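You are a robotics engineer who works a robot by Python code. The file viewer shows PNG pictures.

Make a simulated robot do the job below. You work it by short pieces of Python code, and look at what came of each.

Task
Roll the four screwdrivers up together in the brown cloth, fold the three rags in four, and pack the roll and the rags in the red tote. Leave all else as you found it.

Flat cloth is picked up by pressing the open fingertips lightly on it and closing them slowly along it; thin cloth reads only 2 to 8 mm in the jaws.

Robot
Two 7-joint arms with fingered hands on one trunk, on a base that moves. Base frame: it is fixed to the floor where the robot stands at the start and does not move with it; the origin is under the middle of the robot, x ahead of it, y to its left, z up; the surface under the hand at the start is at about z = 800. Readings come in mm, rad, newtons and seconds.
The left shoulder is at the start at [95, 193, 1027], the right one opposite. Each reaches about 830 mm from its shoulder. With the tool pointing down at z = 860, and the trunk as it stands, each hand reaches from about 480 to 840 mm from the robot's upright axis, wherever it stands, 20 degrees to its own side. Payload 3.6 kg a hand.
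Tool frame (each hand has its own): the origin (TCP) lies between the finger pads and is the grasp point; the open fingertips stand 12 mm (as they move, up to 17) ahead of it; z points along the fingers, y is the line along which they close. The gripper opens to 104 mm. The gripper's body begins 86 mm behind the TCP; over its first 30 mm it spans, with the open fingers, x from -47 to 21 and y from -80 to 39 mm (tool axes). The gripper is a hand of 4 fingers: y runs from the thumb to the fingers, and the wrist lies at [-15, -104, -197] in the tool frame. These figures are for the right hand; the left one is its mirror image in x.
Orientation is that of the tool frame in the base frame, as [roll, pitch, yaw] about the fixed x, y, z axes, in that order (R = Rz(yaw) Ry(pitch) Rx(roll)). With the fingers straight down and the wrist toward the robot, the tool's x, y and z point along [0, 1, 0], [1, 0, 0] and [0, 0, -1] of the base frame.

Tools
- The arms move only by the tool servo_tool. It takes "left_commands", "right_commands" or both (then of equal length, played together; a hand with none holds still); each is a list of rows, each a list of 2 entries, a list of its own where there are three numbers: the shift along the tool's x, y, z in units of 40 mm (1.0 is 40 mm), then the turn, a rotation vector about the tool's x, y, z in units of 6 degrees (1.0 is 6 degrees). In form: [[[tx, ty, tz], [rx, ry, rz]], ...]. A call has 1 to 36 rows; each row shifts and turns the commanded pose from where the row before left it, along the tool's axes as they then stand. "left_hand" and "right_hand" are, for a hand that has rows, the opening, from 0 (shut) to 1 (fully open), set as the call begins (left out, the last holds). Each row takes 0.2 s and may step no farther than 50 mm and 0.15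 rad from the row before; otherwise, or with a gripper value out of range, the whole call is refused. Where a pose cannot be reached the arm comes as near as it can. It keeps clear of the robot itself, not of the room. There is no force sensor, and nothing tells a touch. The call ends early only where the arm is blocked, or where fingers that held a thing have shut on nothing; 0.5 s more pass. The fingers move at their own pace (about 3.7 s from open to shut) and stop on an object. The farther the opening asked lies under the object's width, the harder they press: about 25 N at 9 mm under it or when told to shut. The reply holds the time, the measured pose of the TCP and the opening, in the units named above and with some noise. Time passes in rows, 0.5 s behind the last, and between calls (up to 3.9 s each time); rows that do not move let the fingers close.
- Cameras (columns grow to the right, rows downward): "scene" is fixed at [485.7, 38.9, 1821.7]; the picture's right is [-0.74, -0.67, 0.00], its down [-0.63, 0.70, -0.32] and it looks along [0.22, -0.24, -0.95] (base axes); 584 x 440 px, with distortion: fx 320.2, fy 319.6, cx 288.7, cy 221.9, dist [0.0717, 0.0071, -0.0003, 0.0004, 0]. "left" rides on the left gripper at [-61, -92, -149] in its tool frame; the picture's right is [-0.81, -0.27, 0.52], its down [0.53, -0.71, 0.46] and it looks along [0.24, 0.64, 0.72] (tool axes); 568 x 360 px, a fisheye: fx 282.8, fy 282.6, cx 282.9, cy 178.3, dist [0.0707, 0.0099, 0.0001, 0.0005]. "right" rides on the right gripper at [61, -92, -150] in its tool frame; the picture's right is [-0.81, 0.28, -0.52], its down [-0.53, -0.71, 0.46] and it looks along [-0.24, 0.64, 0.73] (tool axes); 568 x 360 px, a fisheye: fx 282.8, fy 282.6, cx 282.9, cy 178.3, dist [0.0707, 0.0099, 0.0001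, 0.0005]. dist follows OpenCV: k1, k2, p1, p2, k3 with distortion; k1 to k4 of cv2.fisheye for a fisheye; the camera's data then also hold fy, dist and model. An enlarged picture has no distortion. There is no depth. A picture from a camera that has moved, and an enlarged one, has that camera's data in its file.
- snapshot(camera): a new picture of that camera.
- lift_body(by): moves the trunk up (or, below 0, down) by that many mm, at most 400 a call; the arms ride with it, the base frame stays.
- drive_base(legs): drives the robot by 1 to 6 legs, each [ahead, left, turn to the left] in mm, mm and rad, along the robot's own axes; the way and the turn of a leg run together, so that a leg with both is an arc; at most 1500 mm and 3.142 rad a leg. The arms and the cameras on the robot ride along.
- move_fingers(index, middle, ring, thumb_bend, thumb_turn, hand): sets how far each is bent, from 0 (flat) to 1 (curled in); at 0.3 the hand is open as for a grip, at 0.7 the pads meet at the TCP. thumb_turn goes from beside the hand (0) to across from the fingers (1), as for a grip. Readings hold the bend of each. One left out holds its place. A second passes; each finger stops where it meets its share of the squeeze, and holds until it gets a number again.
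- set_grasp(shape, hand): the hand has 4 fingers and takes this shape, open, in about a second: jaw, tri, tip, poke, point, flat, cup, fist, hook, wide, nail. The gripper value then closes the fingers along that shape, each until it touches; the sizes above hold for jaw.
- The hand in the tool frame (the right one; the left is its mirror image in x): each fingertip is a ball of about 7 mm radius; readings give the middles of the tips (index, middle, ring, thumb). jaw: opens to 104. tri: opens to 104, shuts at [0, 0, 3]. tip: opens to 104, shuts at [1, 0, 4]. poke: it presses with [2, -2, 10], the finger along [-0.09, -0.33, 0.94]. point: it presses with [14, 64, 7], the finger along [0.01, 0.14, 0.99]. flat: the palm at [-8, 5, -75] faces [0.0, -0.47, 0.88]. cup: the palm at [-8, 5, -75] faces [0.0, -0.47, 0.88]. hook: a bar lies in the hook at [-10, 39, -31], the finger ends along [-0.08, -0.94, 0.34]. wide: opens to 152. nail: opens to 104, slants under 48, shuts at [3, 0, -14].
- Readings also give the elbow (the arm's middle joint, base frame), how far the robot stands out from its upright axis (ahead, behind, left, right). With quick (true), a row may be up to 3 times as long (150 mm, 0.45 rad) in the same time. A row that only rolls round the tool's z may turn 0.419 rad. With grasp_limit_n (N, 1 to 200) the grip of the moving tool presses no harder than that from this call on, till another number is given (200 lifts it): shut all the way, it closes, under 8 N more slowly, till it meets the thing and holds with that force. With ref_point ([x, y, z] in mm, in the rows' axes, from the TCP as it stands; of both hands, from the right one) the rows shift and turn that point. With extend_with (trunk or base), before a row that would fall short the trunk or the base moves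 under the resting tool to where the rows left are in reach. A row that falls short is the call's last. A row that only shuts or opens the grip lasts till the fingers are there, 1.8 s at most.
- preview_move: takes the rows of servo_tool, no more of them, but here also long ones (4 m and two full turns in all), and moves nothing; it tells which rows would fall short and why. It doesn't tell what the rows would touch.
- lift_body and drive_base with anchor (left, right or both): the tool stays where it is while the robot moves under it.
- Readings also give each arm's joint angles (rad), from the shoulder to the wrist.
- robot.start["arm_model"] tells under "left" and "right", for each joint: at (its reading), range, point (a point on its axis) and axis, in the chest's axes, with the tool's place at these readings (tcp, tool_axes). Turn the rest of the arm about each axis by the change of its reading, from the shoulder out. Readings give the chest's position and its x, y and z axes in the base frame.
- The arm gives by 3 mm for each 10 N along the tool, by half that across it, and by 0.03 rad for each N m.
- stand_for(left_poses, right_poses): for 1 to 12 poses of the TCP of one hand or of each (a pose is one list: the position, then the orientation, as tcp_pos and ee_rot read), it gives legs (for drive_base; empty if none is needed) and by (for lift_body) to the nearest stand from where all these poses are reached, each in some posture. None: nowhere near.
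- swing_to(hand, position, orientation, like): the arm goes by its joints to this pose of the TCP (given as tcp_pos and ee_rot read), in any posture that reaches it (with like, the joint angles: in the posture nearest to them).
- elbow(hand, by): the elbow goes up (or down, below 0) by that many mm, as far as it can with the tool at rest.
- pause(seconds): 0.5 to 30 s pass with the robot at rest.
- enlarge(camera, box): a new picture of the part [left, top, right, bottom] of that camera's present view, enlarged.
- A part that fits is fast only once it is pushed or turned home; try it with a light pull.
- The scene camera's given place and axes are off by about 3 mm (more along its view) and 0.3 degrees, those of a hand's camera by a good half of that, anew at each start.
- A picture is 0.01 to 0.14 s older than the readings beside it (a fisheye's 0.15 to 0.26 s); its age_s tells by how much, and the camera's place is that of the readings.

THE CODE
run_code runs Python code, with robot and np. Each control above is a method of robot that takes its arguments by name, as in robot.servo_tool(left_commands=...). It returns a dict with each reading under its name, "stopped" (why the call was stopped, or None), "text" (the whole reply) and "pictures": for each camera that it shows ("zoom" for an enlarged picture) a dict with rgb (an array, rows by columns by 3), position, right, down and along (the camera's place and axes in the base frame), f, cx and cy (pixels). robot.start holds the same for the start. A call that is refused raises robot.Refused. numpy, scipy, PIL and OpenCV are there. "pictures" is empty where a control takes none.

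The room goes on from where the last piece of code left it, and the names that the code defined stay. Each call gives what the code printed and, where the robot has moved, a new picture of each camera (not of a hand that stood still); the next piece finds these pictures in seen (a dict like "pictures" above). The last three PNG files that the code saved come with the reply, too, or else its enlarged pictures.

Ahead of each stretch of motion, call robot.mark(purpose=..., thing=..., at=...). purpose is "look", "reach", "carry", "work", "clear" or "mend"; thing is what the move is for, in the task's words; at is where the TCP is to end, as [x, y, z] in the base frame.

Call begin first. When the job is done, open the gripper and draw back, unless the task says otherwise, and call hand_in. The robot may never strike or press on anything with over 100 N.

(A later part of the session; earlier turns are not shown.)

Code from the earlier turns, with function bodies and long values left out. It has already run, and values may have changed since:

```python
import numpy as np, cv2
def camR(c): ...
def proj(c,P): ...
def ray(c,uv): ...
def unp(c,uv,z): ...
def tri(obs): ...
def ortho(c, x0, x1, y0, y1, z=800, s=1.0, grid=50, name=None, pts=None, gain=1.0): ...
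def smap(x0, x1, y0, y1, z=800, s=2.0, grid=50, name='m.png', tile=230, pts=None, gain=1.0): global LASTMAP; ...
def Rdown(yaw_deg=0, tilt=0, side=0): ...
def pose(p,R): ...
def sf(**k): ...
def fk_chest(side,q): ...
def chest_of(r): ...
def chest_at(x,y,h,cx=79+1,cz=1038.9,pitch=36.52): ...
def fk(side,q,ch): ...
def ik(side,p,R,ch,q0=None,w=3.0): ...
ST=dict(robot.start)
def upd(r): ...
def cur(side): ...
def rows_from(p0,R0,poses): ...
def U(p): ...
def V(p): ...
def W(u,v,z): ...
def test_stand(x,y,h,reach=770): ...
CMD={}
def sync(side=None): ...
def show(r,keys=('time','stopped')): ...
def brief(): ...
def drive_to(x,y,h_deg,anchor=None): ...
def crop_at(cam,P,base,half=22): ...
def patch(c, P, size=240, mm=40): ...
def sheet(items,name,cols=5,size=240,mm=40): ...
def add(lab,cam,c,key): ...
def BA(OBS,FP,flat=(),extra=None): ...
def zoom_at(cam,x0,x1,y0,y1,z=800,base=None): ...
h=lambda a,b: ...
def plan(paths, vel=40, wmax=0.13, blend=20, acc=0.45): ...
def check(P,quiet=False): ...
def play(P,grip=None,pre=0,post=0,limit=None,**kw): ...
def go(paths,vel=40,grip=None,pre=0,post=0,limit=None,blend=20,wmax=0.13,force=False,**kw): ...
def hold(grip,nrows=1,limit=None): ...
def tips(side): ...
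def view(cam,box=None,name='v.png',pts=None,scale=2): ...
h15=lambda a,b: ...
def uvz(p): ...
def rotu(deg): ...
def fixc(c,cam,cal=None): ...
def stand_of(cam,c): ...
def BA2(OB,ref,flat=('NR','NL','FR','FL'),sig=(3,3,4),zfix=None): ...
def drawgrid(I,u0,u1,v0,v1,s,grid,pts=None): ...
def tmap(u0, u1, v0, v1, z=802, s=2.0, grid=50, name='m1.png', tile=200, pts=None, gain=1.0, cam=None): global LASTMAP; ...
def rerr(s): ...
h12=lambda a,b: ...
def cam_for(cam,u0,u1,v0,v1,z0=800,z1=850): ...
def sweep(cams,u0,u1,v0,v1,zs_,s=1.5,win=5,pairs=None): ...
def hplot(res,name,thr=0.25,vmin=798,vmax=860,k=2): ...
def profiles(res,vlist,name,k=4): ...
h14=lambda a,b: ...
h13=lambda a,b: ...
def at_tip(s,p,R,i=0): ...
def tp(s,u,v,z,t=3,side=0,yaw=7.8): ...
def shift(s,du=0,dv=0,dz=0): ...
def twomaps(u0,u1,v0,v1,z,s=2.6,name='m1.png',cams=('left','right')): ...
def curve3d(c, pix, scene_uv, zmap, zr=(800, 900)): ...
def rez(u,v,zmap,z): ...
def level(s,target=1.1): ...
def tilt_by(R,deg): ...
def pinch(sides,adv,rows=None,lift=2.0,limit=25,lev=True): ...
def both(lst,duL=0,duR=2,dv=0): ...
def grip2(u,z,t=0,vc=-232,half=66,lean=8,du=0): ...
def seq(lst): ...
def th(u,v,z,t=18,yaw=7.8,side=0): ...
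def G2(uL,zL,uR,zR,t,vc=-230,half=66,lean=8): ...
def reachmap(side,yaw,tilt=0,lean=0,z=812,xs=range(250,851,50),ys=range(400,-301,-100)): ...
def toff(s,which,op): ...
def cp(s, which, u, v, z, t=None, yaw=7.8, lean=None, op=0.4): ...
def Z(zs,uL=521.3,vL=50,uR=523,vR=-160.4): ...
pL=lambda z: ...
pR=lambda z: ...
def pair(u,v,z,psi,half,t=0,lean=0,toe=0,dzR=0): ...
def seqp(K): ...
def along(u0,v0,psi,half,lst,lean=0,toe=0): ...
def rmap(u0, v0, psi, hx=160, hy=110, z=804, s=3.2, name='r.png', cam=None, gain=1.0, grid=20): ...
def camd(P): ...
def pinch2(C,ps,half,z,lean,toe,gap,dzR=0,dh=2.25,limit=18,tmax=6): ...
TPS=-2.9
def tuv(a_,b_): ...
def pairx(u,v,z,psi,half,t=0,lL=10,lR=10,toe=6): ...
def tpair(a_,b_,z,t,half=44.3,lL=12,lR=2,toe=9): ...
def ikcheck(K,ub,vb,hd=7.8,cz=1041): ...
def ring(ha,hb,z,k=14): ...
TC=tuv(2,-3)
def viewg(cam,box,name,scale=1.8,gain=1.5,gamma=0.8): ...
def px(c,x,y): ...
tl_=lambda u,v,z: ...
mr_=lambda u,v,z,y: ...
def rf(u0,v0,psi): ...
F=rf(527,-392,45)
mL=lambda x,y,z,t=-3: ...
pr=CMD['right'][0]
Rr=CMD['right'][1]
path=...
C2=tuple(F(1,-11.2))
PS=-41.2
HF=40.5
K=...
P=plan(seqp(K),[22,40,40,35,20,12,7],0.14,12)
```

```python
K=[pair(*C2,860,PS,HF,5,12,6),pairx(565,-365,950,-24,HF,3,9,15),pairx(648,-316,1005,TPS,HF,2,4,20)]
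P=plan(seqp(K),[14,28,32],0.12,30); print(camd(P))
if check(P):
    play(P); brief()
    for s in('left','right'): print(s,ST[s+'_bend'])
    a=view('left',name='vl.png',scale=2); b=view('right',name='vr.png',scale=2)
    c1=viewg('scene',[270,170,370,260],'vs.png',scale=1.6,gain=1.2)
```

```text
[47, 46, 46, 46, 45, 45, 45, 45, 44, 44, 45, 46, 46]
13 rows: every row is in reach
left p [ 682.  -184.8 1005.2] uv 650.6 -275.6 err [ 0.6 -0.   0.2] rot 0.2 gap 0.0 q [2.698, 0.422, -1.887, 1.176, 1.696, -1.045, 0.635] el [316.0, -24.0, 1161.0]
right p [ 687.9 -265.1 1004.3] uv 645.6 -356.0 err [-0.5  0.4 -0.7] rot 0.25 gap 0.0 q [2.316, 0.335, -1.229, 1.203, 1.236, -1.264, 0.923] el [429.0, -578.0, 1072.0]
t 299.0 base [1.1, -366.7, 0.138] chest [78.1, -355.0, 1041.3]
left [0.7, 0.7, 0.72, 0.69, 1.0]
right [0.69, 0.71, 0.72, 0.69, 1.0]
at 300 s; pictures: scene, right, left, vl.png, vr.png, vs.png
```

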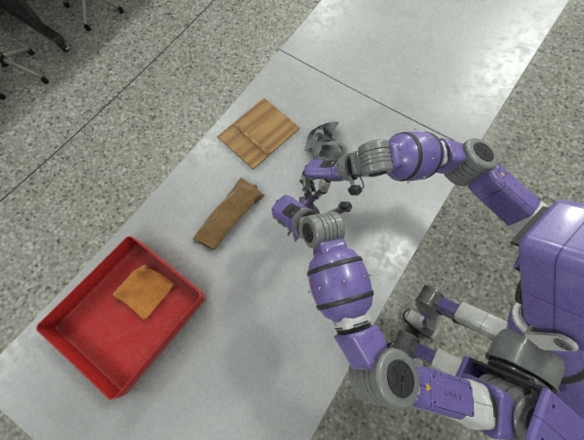

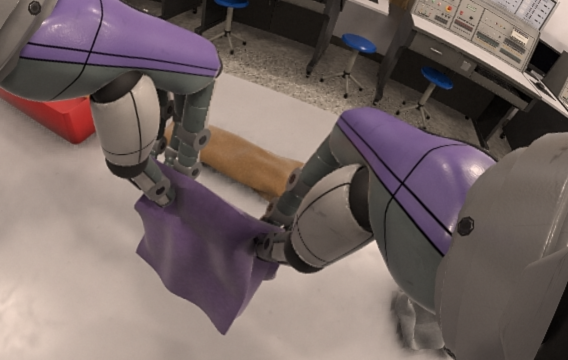

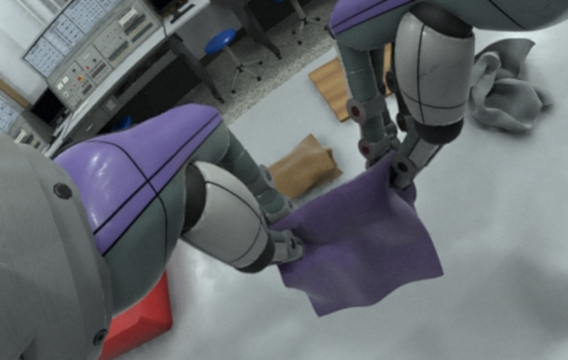

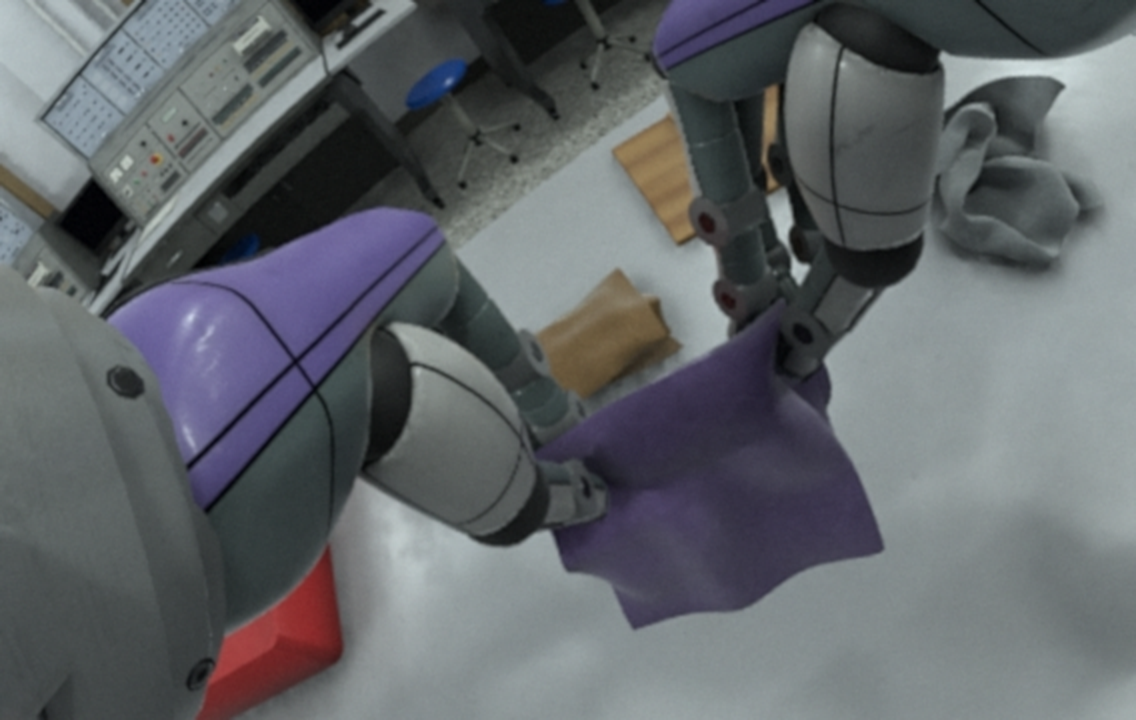

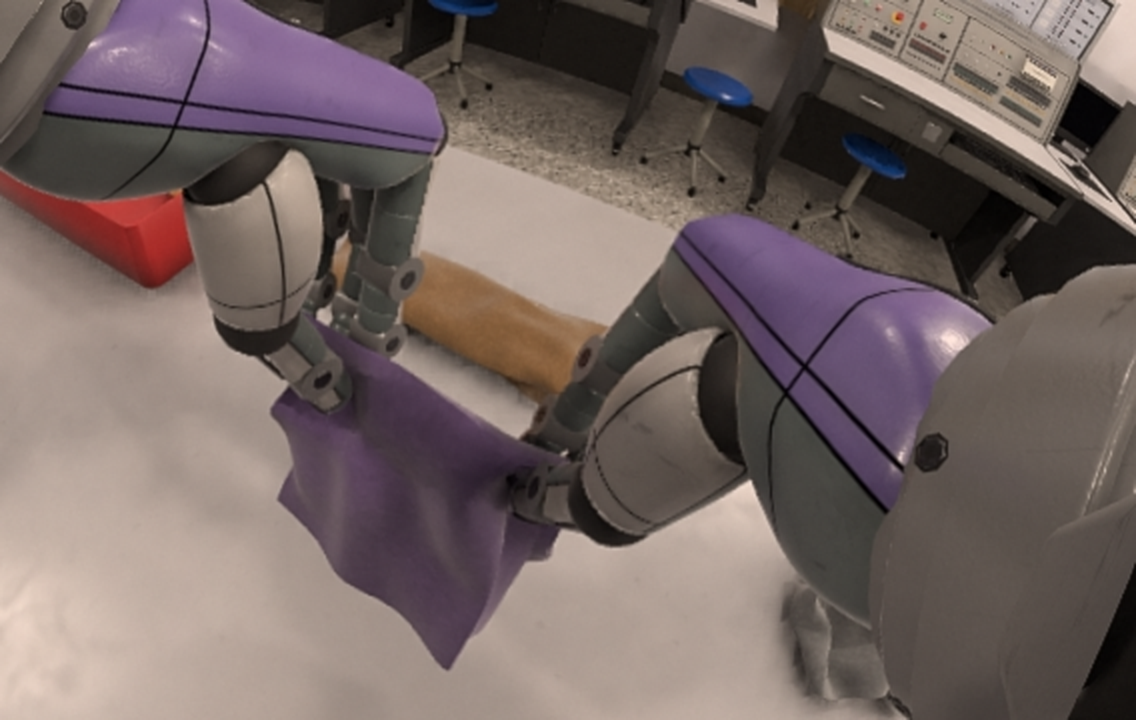

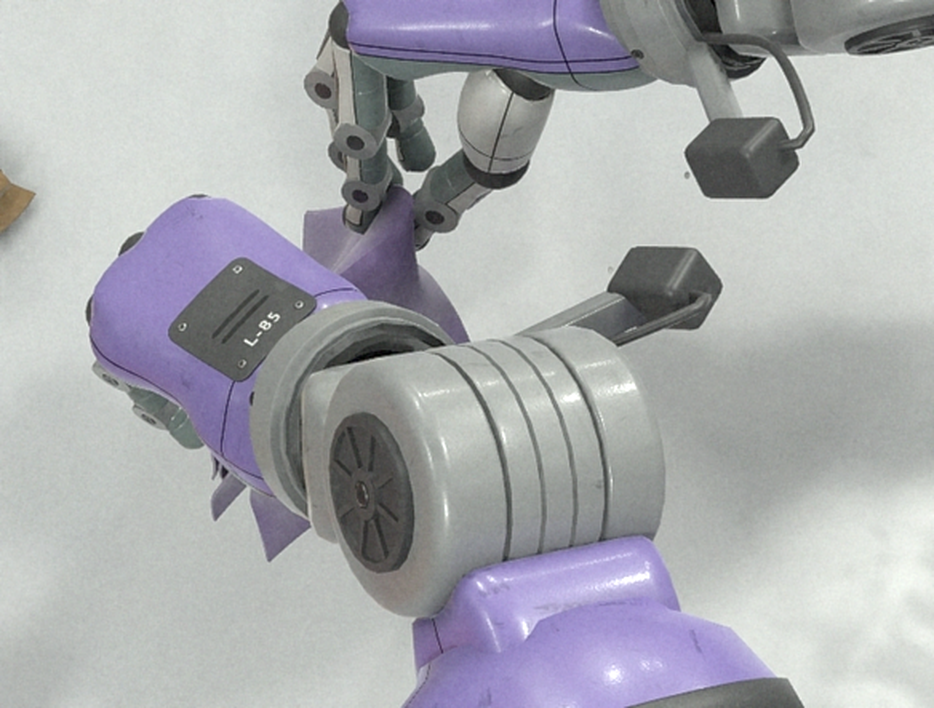

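```python
robot.mark(purpose='carry',thing='purple rag',at=[float(x) for x in W(*tuv(52,66),828)])
p=W(149,205,0); drive_to(p[0],p[1],6.5); brief(); print(uvz(np.r_[ST['robot x, y, heading'][:2],0]))
a=view('left',name='vl.png',pts=ring(147,163,804)+ring(150,166,875)); b=view('right',name='vr.png',pts=ring(147,163,804)+ring(150,166,875))
```

```text
leg [[ 1.91752e+02  5.70498e+02 -2.50000e-02]]
stopped: None wall 25.1
left p [ 797.2  388.  1004.8] uv 842.5 276.2 err [0. 0. 0.] rot 0.0 gap 0.0 q [2.7, 0.424, -1.89, 1.185, 1.691, -1.045, 0.651] el [432.0, 552.0, 1162.0]
right p [ 803.7  307.6 1003.9] uv 838.0 195.7 err [0. 0. 0.] rot 0.0 gap 0.0 q [2.314, 0.335, -1.229, 1.204, 1.232, -1.264, 0.927] el [543.0, -3.0, 1072.0]
t 305.7 base [115.1, 210.2, 0.132] chest [193.2, 221.2, 1041.3]
[142.6 192.6   0. ]
at 306 s; pictures: scene, right, left, vl.png, vr.png
```

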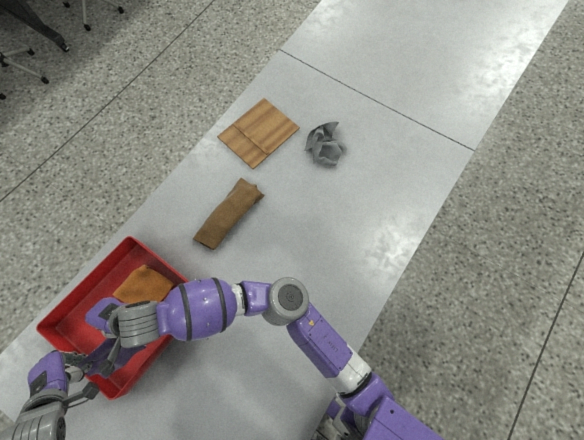

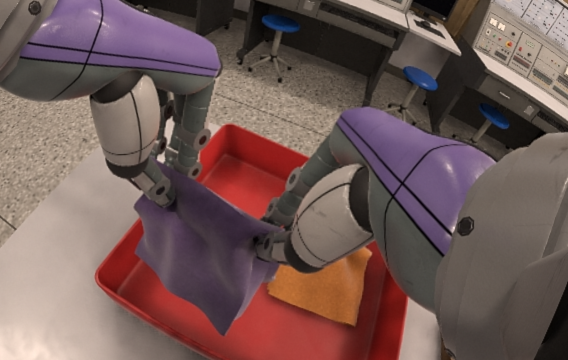

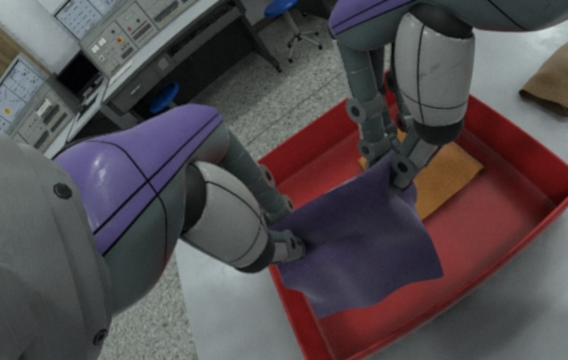

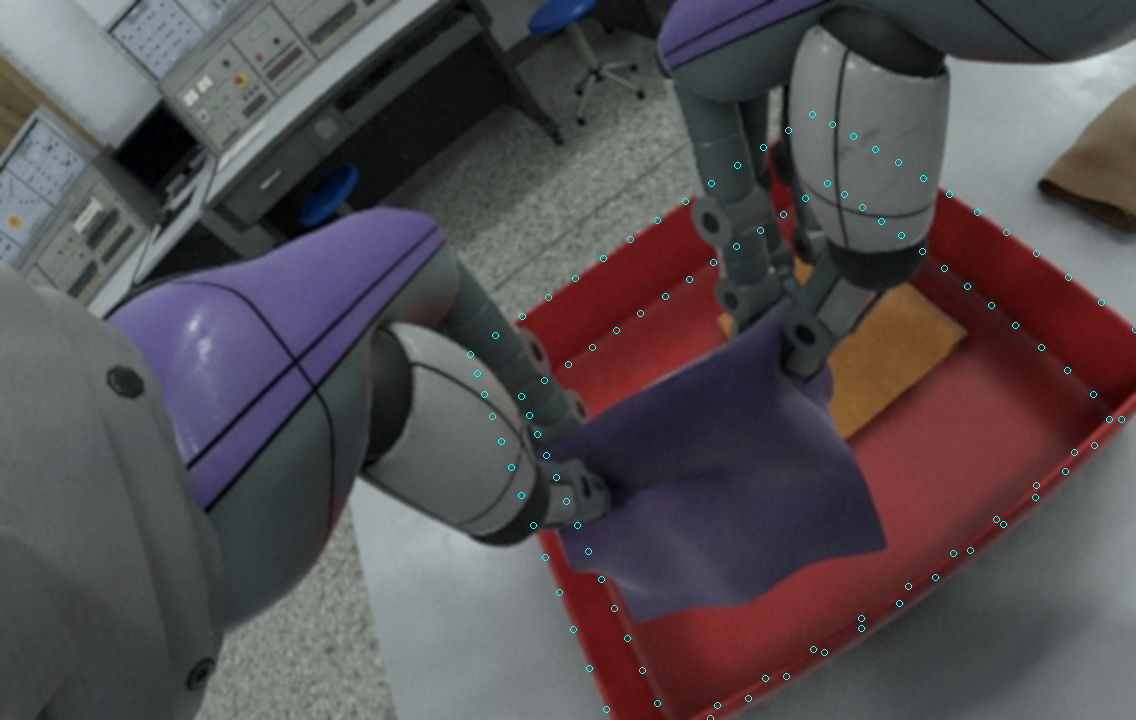

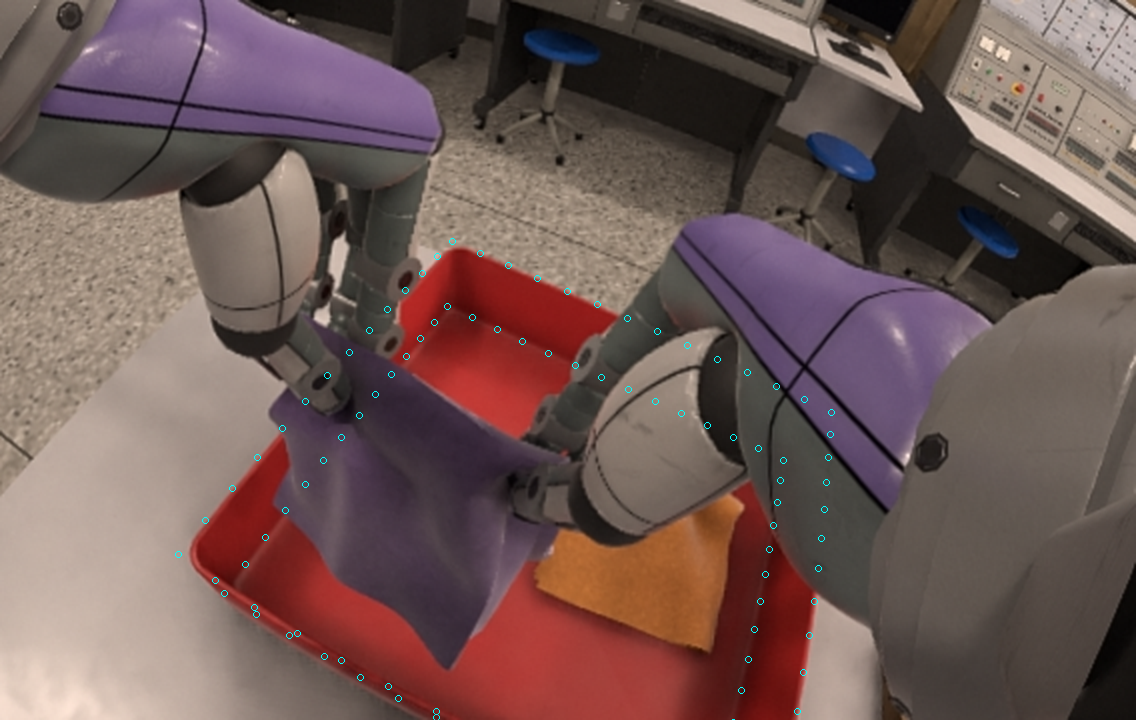

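```python
tq=lambda a_,z,t,b_=68:pairx(*tuv(a_,b_),z,TPS,HF,t,4,16,9)
K=[tq(-72,935,2),tq(-62,903,2),tq(-24,880,4),tq(16,851,8),tq(48,830,13)]
P=plan(seqp(K),[26,14,16,16,12],0.12,14); print(camd(P))
if check(P):
    play(P); brief()
    a=view('left',name='vl.png',scale=2); b=view('right',name='vr.png',scale=2)
    rmap(*tuv(0,0),TPS,hx=180,hy=165,z=806,s=2.8,name='r1.png',gain=1.2)
```

```text
[45, 45, 45, 46, 46, 46, 46, 47, 47, 48, 49, 50, 51, 52, 53, 54]
16 rows: right hand would fall short: row 16 (row 16: the arm is stretched; short by 7.0 mm and 0.017 rad; the last pose is in reach with the trunk moved by -50.0 mm; with extend_with the robot looks for a place from which the rows are in reach)
at 307 s; pictures: scene
```

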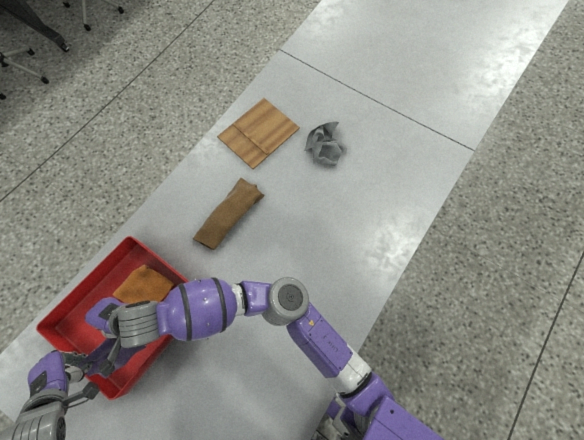

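```python
K=[tq(-72,935,2),tq(-62,903,2),tq(-24,880,5),tq(15,851,11),tq(46,830,17)]
P=plan(seqp(K),[26,14,16,16,12],0.12,14)
KR=[tq(48,830,18),tq(50,830,19),tq(52,831,19.5),tq(54,832,20),tq(55,834,20),tq(55,838,20),tq(55,846,20),tq(54,860,20),tq(50,880,19)]
PR=seqp(KR)
if check({s:P[s]+PR[s] for s in P}):
    play(P); brief()
    a=view('left',name='vl.png',scale=2); b=view('right',name='vr.png',scale=2)
    rmap(*tuv(0,0),TPS,hx=180,hy=165,z=806,s=2.8,name='r1.png',gain=1.2)
```

```text
24 rows: every row is in reach
left p [918.7 416.6 830. ] uv 966.7 288.1 err [-0.6  0.5  0. ] rot 0.1 gap 0.0 q [2.218, 0.262, -1.838, 0.695, 1.541, -0.483, 0.38] el [482.0, 509.0, 1026.0]
right p [926.1 335.8 831.2] uv 963.1 207.0 err [-0.1  0.5  1.2] rot 0.32 gap 0.0 q [2.037, 0.023, -1.244, 0.513, 1.08, -0.606, 0.475] el [539.0, 94.0, 986.0]
t 310.8 base [115.1, 210.4, 0.132] chest [192.8, 221.5, 1041.5]
at 311 s; pictures: scene, right, left, vl.png, vr.png, r1.png
```

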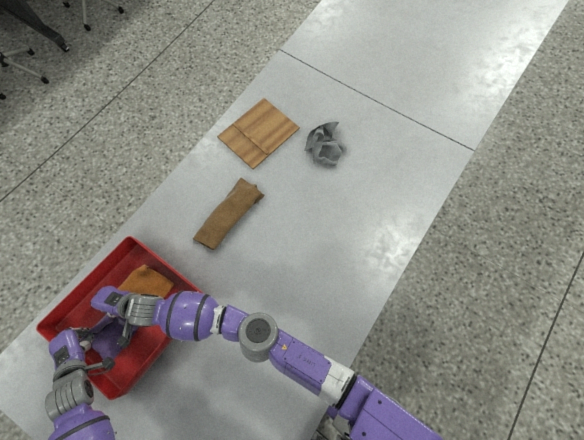

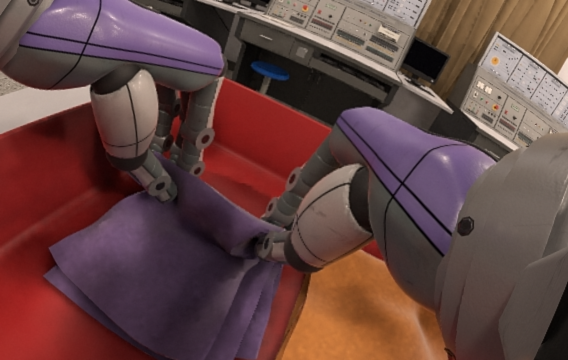

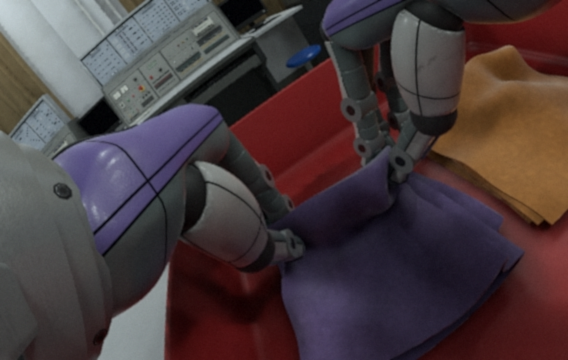

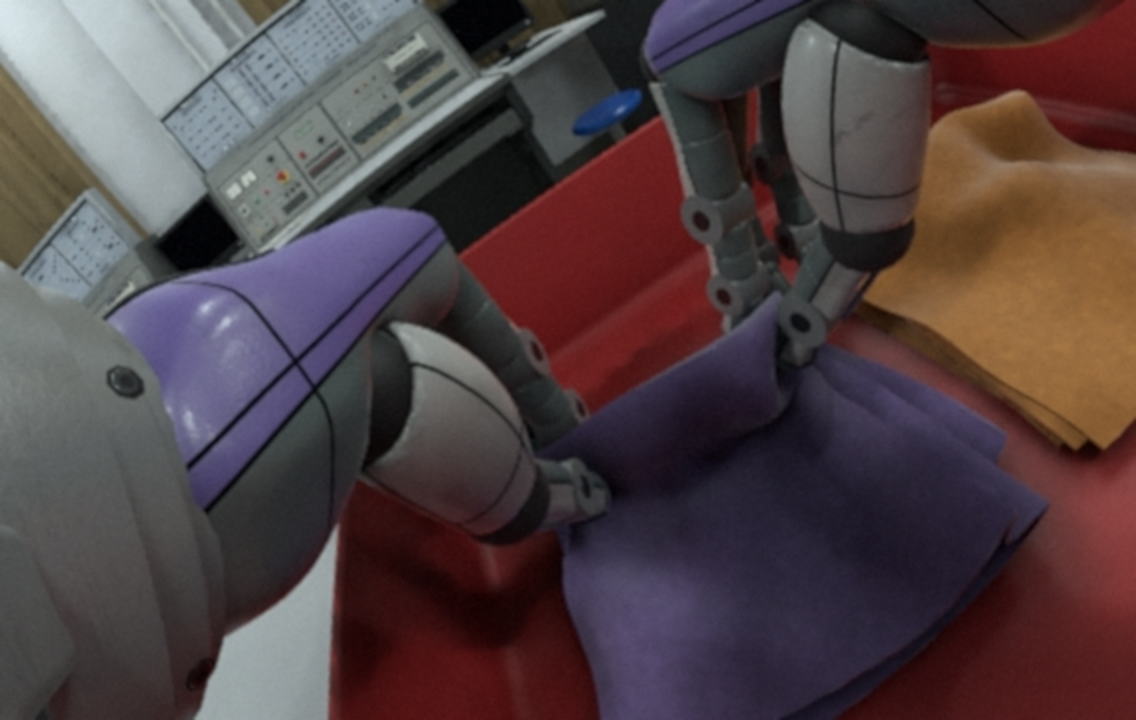

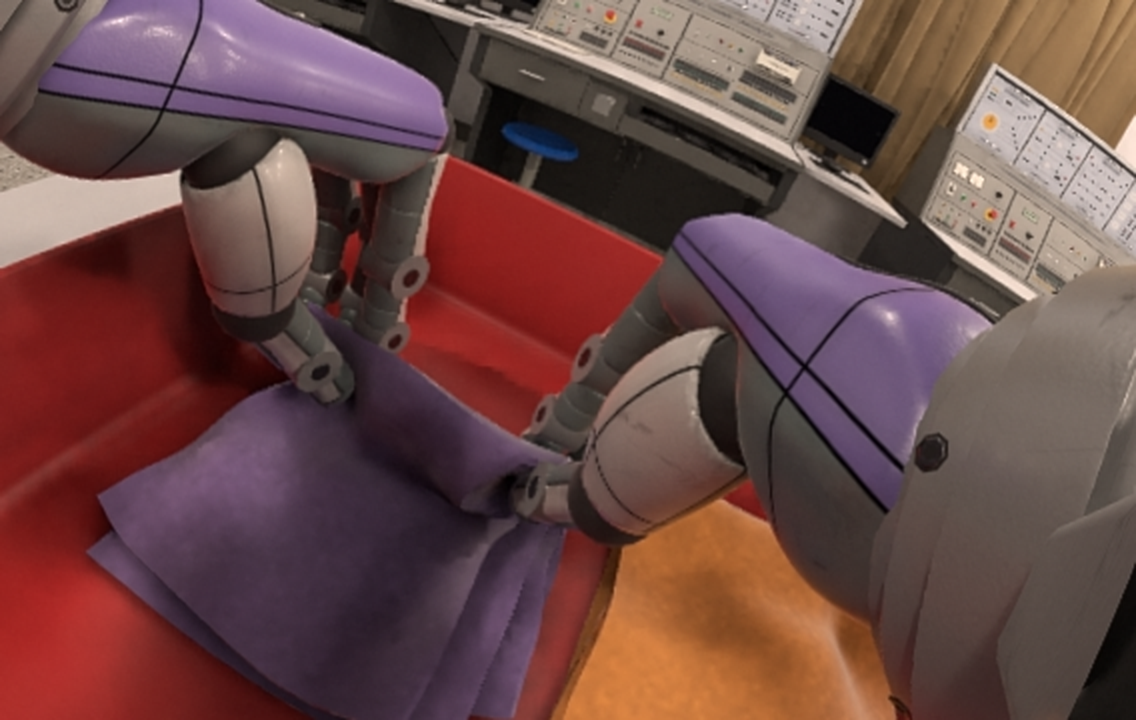

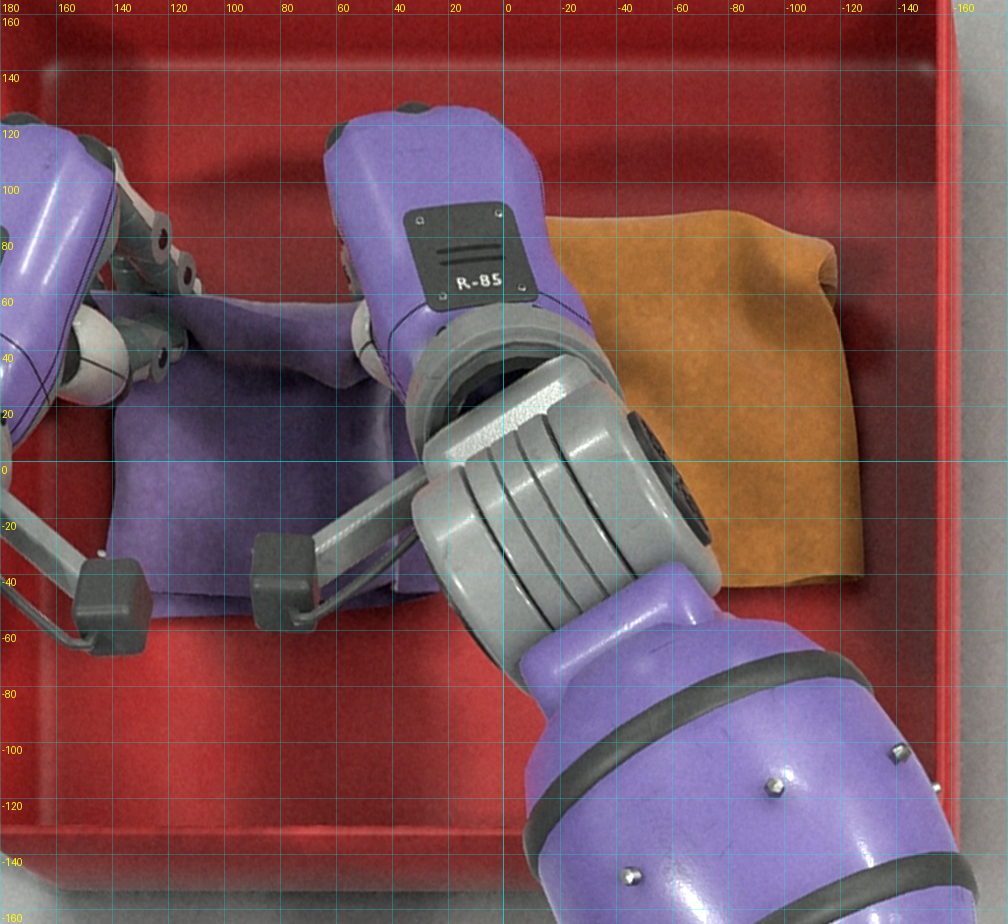

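```python
def tab(X):
    d=np.array([U(X),V(X)])-TC; r=np.radians(TPS); return np.array([d@[np.cos(r),np.sin(r)],d@[-np.sin(r),np.cos(r)],X[2]]).round(1)
for nm,c,p_,z in [('botR',a,(1004,436),808),('topR',a,(1047,503),810),('botR2',b,(515,716),808),('topL',b,(98,496),815),('top2L',b,(87,552),809),('or',a,(1100,447),812)]:
    print(nm,tab(unp(c,h(*p_),z)))
print(robot.preview_move(**{s+'_commands':rows_from(*CMD[s],[tq(46,829,t_)[s] for t_ in (12,7,2)]) for s in('left','right')})['text'][-600:])
```

```text
botR [-25.7   4.8 808. ]
topR [-48.3  13.5 810. ]
botR2 [-24.3   3.6 808. ]
topL [-43.4 135.1 815. ]
top2L [-55.9 126.6 809. ]
or [-48.4  -6.8 812. ]
 reach)
right hand would fall short: row 2, 3 (row 2: the arm is stretched; short by 1.0 mm and 0.087 rad; no clear posture reaches the last pose from here; it does with the base 100.0 mm ahead and 0.0 to the left; with extend_with the robot looks for a place from which the rows are in reach)
left fingertips at the last pose, as now bent (base frame): [[922.0, 410.0, 825.0], [924.0, 427.0, 823.0], [921.0, 444.0, 826.0], [908.0, 418.0, 824.0]]
right fingertips at the last pose, as now bent (base frame): [[927.0, 344.0, 827.0], [933.0, 327.0, 823.0], [933.0, 309.0, 822.0], [914.0, 334.0, 825.0]]
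at 311 s; pictures: scene
```

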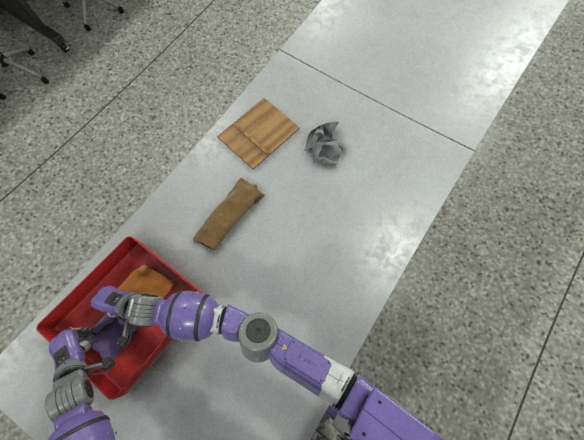

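```python
def tq2(a_,z,t,dR=2):
    k=tq(a_,z,t); k['right']=(k['right'][0]+[0,0,dR],k['right'][1]); return k
P=seqp([tq2(50,827,18.5,0.5),tq2(54,824,20,1),tq2(58,822,21.5,1.5)])
KR=[tq2(60,823,22),tq2(62,825,23),tq2(65,827,24),tq2(68,829,25),tq2(70,832,26),tq2(71,836,26),tq2(71,843,26),tq2(70,854,26,1),tq2(66,868,25,0),tq2(58,886,22,0)]
PR=seqp(KR)
old=dict(CMD); CMD.update(KR[-1])
P2=plan(seqp([pairx(*tuv(35,62),918,TPS,45,18,4,13,7),pairx(*tuv(-100,30),950,TPS,80,6,2,2,2)]),[30,40],0.12,30); CMD.update(old)
PR={s:PR[s]+P2[s] for s in PR}; print(camd(PR))
if check({s:P[s]+PR[s] for s in P}):
    play(P)
    robot.mark(purpose='clear',thing='purple rag',at=[float(x) for x in PR['left'][-1][0]])
    play(PR,grip={'left':0.4,'right':0.4}); brief()
    a=view('left',name='vl.png',scale=2); b=view('right',name='vr.png',scale=2)
    rmap(*tuv(0,0),TPS,hx=180,hy=165,z=806,s=2.8,name='r1.png',gain=1.2)
```

```text
[60, 61, 61, 62, 62, 62, 62, 62, 61, 60, 56, 50, 50, 52, 54, 55, 56]
20 rows: every row is in reach
left p [773.4 405.6 949.6] uv 821.3 296.9 err [-0.3  0.5 -0.4] rot 0.23 gap 40.9 q [2.691, 0.562, -1.967, 1.515, 1.396, -0.96, 0.997] el [414.0, 591.0, 1148.0]
right p [787.1 246.  950.4] uv 813.2 136.9 err [-0.3  0.3  0.4] rot 0.18 gap 42.6 q [2.313, 0.459, -1.386, 1.506, 1.012, -1.405, 1.066] el [537.0, -40.0, 1065.0]
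t 315.8 base [115.2, 210.4, 0.132] chest [193.3, 221.7, 1040.6]
at 316 s; pictures: scene, right, left, vl.png, vr.png, r1.png
```

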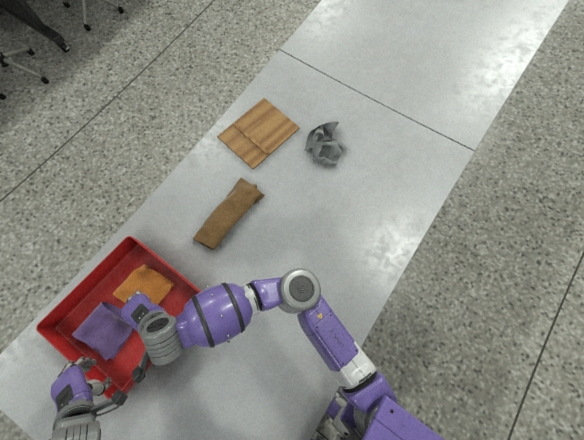

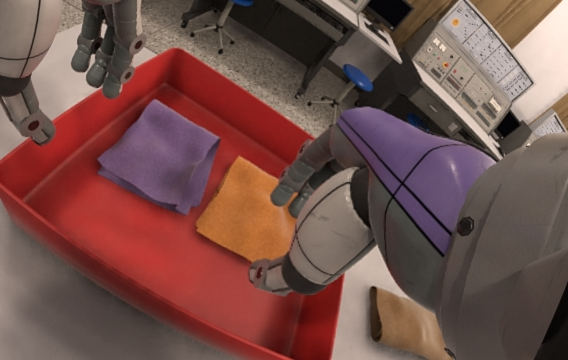

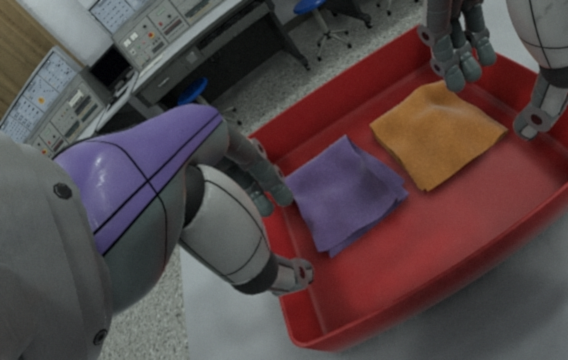

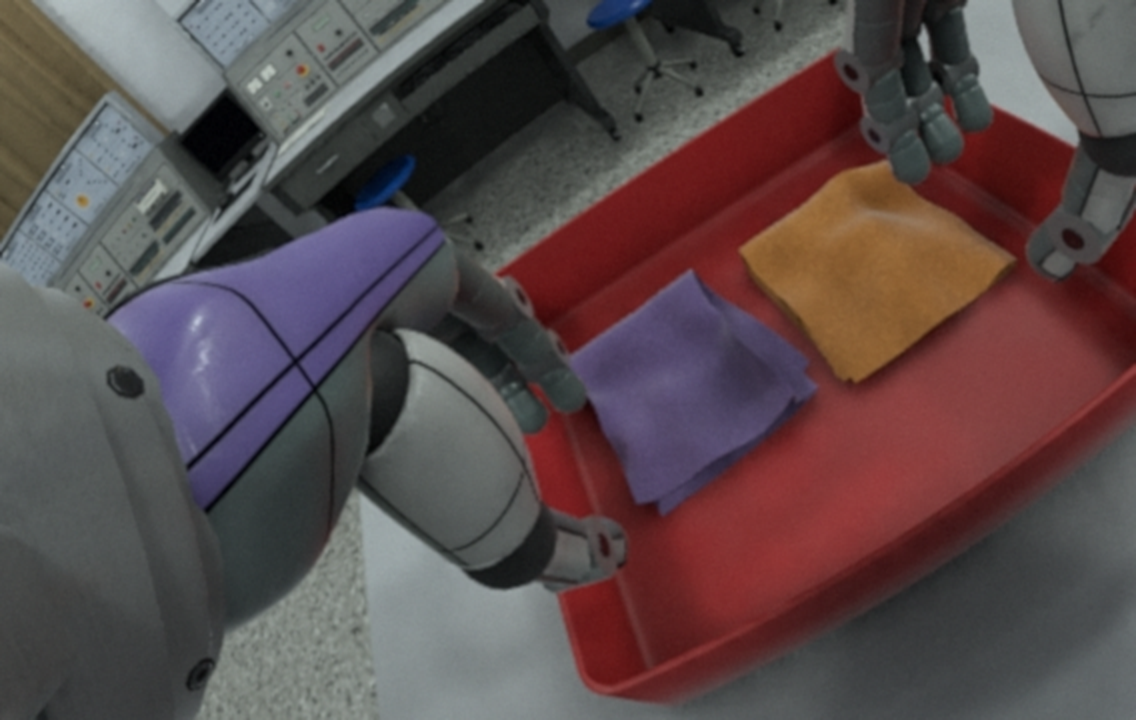

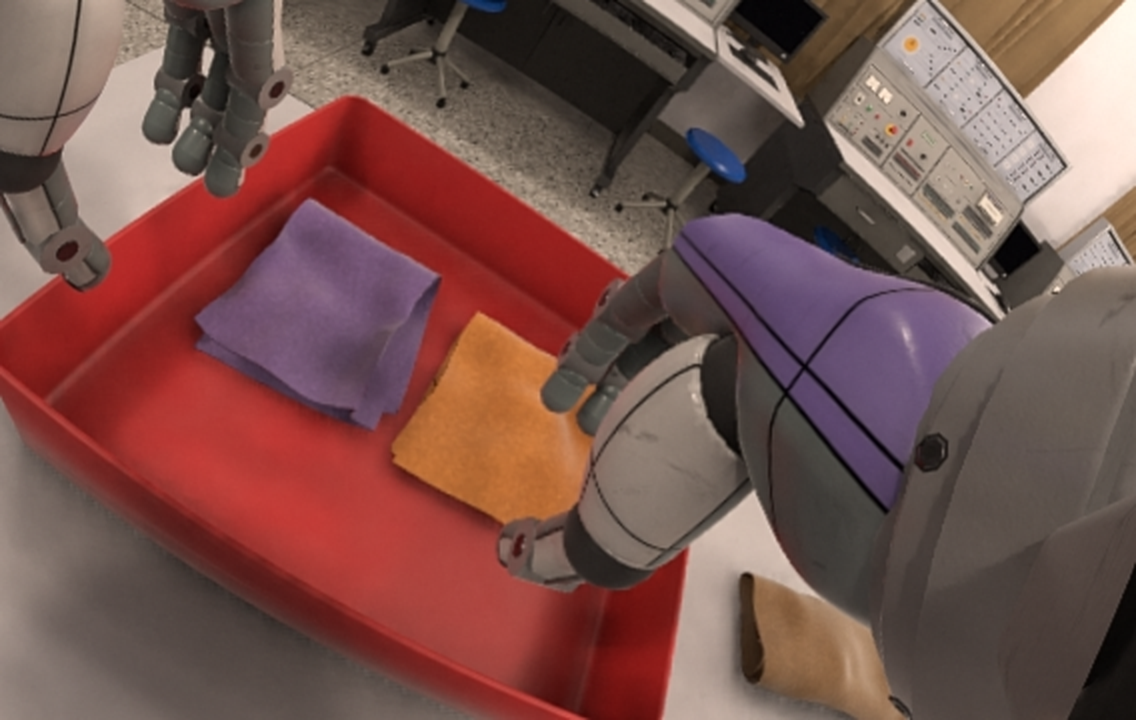

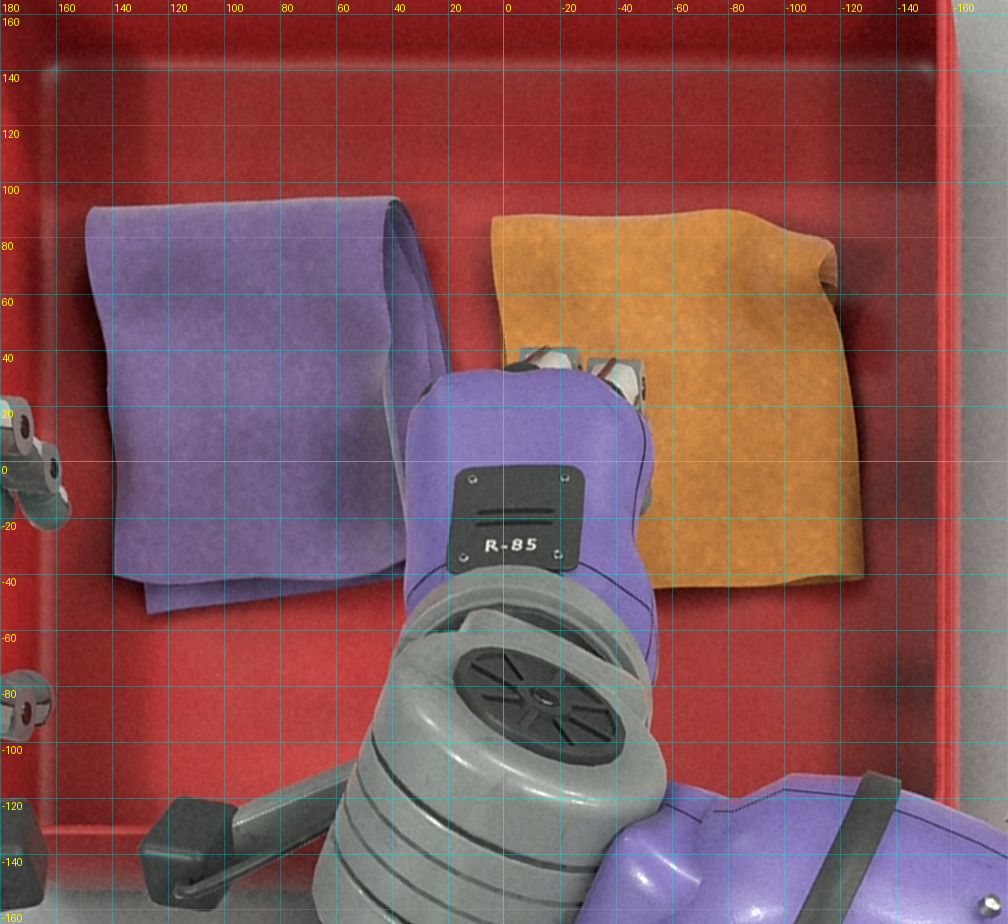

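```python
import inspect
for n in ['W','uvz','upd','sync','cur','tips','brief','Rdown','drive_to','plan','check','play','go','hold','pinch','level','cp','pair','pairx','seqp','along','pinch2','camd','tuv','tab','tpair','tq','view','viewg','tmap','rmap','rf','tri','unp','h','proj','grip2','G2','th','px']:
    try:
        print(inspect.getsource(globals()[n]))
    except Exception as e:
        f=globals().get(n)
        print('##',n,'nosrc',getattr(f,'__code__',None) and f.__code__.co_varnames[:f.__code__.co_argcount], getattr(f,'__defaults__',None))
```

```text
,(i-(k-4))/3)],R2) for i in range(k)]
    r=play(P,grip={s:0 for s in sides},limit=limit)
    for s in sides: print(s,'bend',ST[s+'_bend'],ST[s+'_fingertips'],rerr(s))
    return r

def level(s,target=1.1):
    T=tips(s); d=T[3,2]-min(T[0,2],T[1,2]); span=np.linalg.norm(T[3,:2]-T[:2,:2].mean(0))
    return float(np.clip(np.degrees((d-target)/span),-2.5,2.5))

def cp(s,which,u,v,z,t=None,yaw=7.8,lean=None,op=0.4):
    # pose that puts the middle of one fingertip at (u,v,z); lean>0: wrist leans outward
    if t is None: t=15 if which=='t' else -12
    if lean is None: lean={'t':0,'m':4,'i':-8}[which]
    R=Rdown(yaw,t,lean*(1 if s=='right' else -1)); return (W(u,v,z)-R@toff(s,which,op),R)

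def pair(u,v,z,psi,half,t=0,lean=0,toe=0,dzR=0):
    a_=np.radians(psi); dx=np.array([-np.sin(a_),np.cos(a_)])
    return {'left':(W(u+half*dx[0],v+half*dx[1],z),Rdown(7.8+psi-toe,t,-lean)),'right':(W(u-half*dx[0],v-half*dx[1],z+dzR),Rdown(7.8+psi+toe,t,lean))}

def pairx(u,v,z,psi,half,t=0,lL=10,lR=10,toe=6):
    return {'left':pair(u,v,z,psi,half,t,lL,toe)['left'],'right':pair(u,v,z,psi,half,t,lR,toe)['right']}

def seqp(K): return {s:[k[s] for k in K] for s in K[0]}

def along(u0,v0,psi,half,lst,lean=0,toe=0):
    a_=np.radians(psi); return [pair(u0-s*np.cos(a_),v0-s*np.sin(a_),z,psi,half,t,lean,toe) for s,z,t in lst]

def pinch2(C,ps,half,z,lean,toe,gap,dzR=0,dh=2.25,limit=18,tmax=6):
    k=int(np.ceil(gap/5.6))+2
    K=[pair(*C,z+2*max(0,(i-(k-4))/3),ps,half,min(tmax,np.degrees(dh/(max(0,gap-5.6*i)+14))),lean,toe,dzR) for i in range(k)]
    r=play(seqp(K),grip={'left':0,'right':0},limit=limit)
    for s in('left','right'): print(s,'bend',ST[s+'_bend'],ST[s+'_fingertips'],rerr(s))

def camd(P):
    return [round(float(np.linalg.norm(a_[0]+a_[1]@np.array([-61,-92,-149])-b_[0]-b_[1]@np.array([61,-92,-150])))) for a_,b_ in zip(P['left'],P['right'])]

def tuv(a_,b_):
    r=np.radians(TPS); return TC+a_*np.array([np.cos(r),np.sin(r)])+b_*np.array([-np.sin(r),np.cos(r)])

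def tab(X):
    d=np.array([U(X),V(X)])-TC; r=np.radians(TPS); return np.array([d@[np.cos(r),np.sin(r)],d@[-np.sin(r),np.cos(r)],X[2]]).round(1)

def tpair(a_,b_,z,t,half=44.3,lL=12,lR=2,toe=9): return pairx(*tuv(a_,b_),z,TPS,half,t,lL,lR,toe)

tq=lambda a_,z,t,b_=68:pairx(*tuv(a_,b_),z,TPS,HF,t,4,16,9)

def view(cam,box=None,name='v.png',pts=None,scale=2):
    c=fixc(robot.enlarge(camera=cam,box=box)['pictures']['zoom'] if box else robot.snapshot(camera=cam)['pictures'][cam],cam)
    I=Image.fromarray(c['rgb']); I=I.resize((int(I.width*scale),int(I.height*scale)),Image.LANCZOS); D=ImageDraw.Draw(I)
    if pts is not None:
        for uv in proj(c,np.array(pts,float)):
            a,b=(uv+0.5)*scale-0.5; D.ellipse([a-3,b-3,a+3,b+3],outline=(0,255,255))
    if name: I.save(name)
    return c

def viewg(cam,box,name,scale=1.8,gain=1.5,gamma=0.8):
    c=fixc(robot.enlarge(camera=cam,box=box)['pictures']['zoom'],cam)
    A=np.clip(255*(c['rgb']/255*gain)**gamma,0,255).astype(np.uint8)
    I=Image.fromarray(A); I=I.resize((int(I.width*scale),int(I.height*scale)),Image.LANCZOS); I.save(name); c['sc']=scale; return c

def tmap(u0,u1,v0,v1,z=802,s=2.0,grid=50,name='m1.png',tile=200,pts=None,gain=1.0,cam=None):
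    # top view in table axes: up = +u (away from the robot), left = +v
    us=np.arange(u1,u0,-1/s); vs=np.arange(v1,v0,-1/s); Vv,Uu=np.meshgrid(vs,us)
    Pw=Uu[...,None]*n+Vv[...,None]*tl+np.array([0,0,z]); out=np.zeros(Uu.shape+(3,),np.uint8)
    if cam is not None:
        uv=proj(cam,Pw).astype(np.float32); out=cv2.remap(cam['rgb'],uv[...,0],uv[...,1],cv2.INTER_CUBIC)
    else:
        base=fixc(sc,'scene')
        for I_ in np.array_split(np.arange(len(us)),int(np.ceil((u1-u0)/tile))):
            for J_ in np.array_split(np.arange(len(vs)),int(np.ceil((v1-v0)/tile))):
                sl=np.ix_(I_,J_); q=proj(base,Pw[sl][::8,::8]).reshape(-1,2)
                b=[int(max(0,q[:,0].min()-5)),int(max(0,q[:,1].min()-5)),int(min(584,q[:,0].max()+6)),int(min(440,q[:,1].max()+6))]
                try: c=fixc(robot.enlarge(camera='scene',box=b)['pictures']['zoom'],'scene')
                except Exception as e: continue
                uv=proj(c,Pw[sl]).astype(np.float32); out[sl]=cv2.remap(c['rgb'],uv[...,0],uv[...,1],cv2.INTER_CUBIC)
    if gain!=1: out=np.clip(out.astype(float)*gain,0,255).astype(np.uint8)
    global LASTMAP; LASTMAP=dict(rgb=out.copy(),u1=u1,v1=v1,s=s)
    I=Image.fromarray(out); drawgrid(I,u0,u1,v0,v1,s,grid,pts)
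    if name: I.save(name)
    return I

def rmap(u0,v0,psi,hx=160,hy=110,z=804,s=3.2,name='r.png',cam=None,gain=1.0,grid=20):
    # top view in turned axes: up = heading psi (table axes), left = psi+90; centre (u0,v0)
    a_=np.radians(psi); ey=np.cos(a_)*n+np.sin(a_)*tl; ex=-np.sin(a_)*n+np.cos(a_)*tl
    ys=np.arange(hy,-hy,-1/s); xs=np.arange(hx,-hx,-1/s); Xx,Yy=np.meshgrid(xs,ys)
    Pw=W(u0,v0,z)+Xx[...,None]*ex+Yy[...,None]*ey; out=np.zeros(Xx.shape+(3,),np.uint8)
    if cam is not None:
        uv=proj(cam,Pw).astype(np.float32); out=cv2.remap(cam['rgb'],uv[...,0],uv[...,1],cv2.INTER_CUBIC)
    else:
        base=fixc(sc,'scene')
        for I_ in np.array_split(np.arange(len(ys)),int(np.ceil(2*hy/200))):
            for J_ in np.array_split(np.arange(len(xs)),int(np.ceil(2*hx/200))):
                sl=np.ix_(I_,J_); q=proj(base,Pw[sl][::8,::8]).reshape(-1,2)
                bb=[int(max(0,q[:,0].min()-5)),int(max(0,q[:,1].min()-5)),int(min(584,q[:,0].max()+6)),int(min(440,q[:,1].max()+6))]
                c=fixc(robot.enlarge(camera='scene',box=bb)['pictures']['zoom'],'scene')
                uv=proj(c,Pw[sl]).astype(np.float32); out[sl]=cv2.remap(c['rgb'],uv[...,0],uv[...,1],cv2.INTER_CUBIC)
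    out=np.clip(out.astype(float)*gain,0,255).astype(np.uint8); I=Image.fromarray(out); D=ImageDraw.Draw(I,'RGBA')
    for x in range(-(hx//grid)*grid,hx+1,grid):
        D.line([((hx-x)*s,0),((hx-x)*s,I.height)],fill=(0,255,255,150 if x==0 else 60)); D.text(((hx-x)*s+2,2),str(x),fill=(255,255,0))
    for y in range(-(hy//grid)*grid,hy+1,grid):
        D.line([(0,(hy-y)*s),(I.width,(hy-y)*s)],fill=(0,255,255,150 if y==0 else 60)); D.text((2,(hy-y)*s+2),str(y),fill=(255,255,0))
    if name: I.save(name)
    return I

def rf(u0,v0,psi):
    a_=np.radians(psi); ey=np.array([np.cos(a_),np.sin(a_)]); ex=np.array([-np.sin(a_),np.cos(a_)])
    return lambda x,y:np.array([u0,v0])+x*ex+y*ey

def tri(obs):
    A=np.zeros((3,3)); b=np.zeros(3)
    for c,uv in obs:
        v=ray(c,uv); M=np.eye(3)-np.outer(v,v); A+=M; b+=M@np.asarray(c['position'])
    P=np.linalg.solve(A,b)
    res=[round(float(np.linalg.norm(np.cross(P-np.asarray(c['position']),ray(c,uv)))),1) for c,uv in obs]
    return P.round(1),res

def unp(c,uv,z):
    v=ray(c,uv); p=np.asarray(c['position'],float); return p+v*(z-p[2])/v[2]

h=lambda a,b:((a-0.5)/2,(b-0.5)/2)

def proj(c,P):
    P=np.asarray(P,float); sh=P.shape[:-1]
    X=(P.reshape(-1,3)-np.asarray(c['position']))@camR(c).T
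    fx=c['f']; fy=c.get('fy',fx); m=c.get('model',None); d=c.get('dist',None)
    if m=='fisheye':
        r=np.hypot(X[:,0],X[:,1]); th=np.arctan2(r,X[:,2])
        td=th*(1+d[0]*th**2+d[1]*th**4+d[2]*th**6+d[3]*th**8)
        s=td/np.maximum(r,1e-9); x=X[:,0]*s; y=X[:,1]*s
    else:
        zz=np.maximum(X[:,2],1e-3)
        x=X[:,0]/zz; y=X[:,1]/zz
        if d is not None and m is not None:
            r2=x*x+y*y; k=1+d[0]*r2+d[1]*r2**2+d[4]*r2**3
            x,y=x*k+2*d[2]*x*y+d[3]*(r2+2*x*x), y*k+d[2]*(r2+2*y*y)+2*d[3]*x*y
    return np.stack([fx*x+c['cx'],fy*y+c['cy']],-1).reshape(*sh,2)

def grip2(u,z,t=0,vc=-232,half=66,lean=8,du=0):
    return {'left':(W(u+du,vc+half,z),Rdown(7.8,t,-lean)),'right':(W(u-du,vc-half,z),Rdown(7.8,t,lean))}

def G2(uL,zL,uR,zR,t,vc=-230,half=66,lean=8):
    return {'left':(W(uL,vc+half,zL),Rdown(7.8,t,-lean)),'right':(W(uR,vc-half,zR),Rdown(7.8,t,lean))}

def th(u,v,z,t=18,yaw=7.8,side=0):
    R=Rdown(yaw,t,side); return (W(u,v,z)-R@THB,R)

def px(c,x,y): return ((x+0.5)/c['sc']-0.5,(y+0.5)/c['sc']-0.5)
at 316 s; pictures: none, as the robot has not moved
```

```python
tmap(560,920,-860,-440,z=804,s=2.6,grid=50,name='m1.png',gain=1.2)
tmap(250,1150,-1000,450,z=802,s=0.8,grid=100,name='m2.png',tile=400)
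c=view('scene',name='v.png')
brief()
```

```text
Traceback (most recent call last):
  File "code153", line 1, in <module>
    tmap(560,920,-860,-440,z=804,s=2.6,grid=50,name='m1.png',gain=1.2)
    ~~~~^^^^^^^^^^^^^^^^^^^^^^^^^^^^^^^^^^^^^^^^^^^^^^^^^^^^^^^^^^^^^^
  File "code41", line 19, in tmap
    Pw=Uu[...,None]*n+Vv[...,None]*tl+np.array([0,0,z]); out=np.zeros(Uu.shape+(3,),np.uint8)
       ~~~~~~~~~~~~^~
numpy._core._exceptions._UFuncNoLoopError: ufunc 'multiply' did not contain a loop with signature matching types (dtype('float64'), dtype('<U2')) -> None
at 316 s; pictures: none, as the robot has not moved
```

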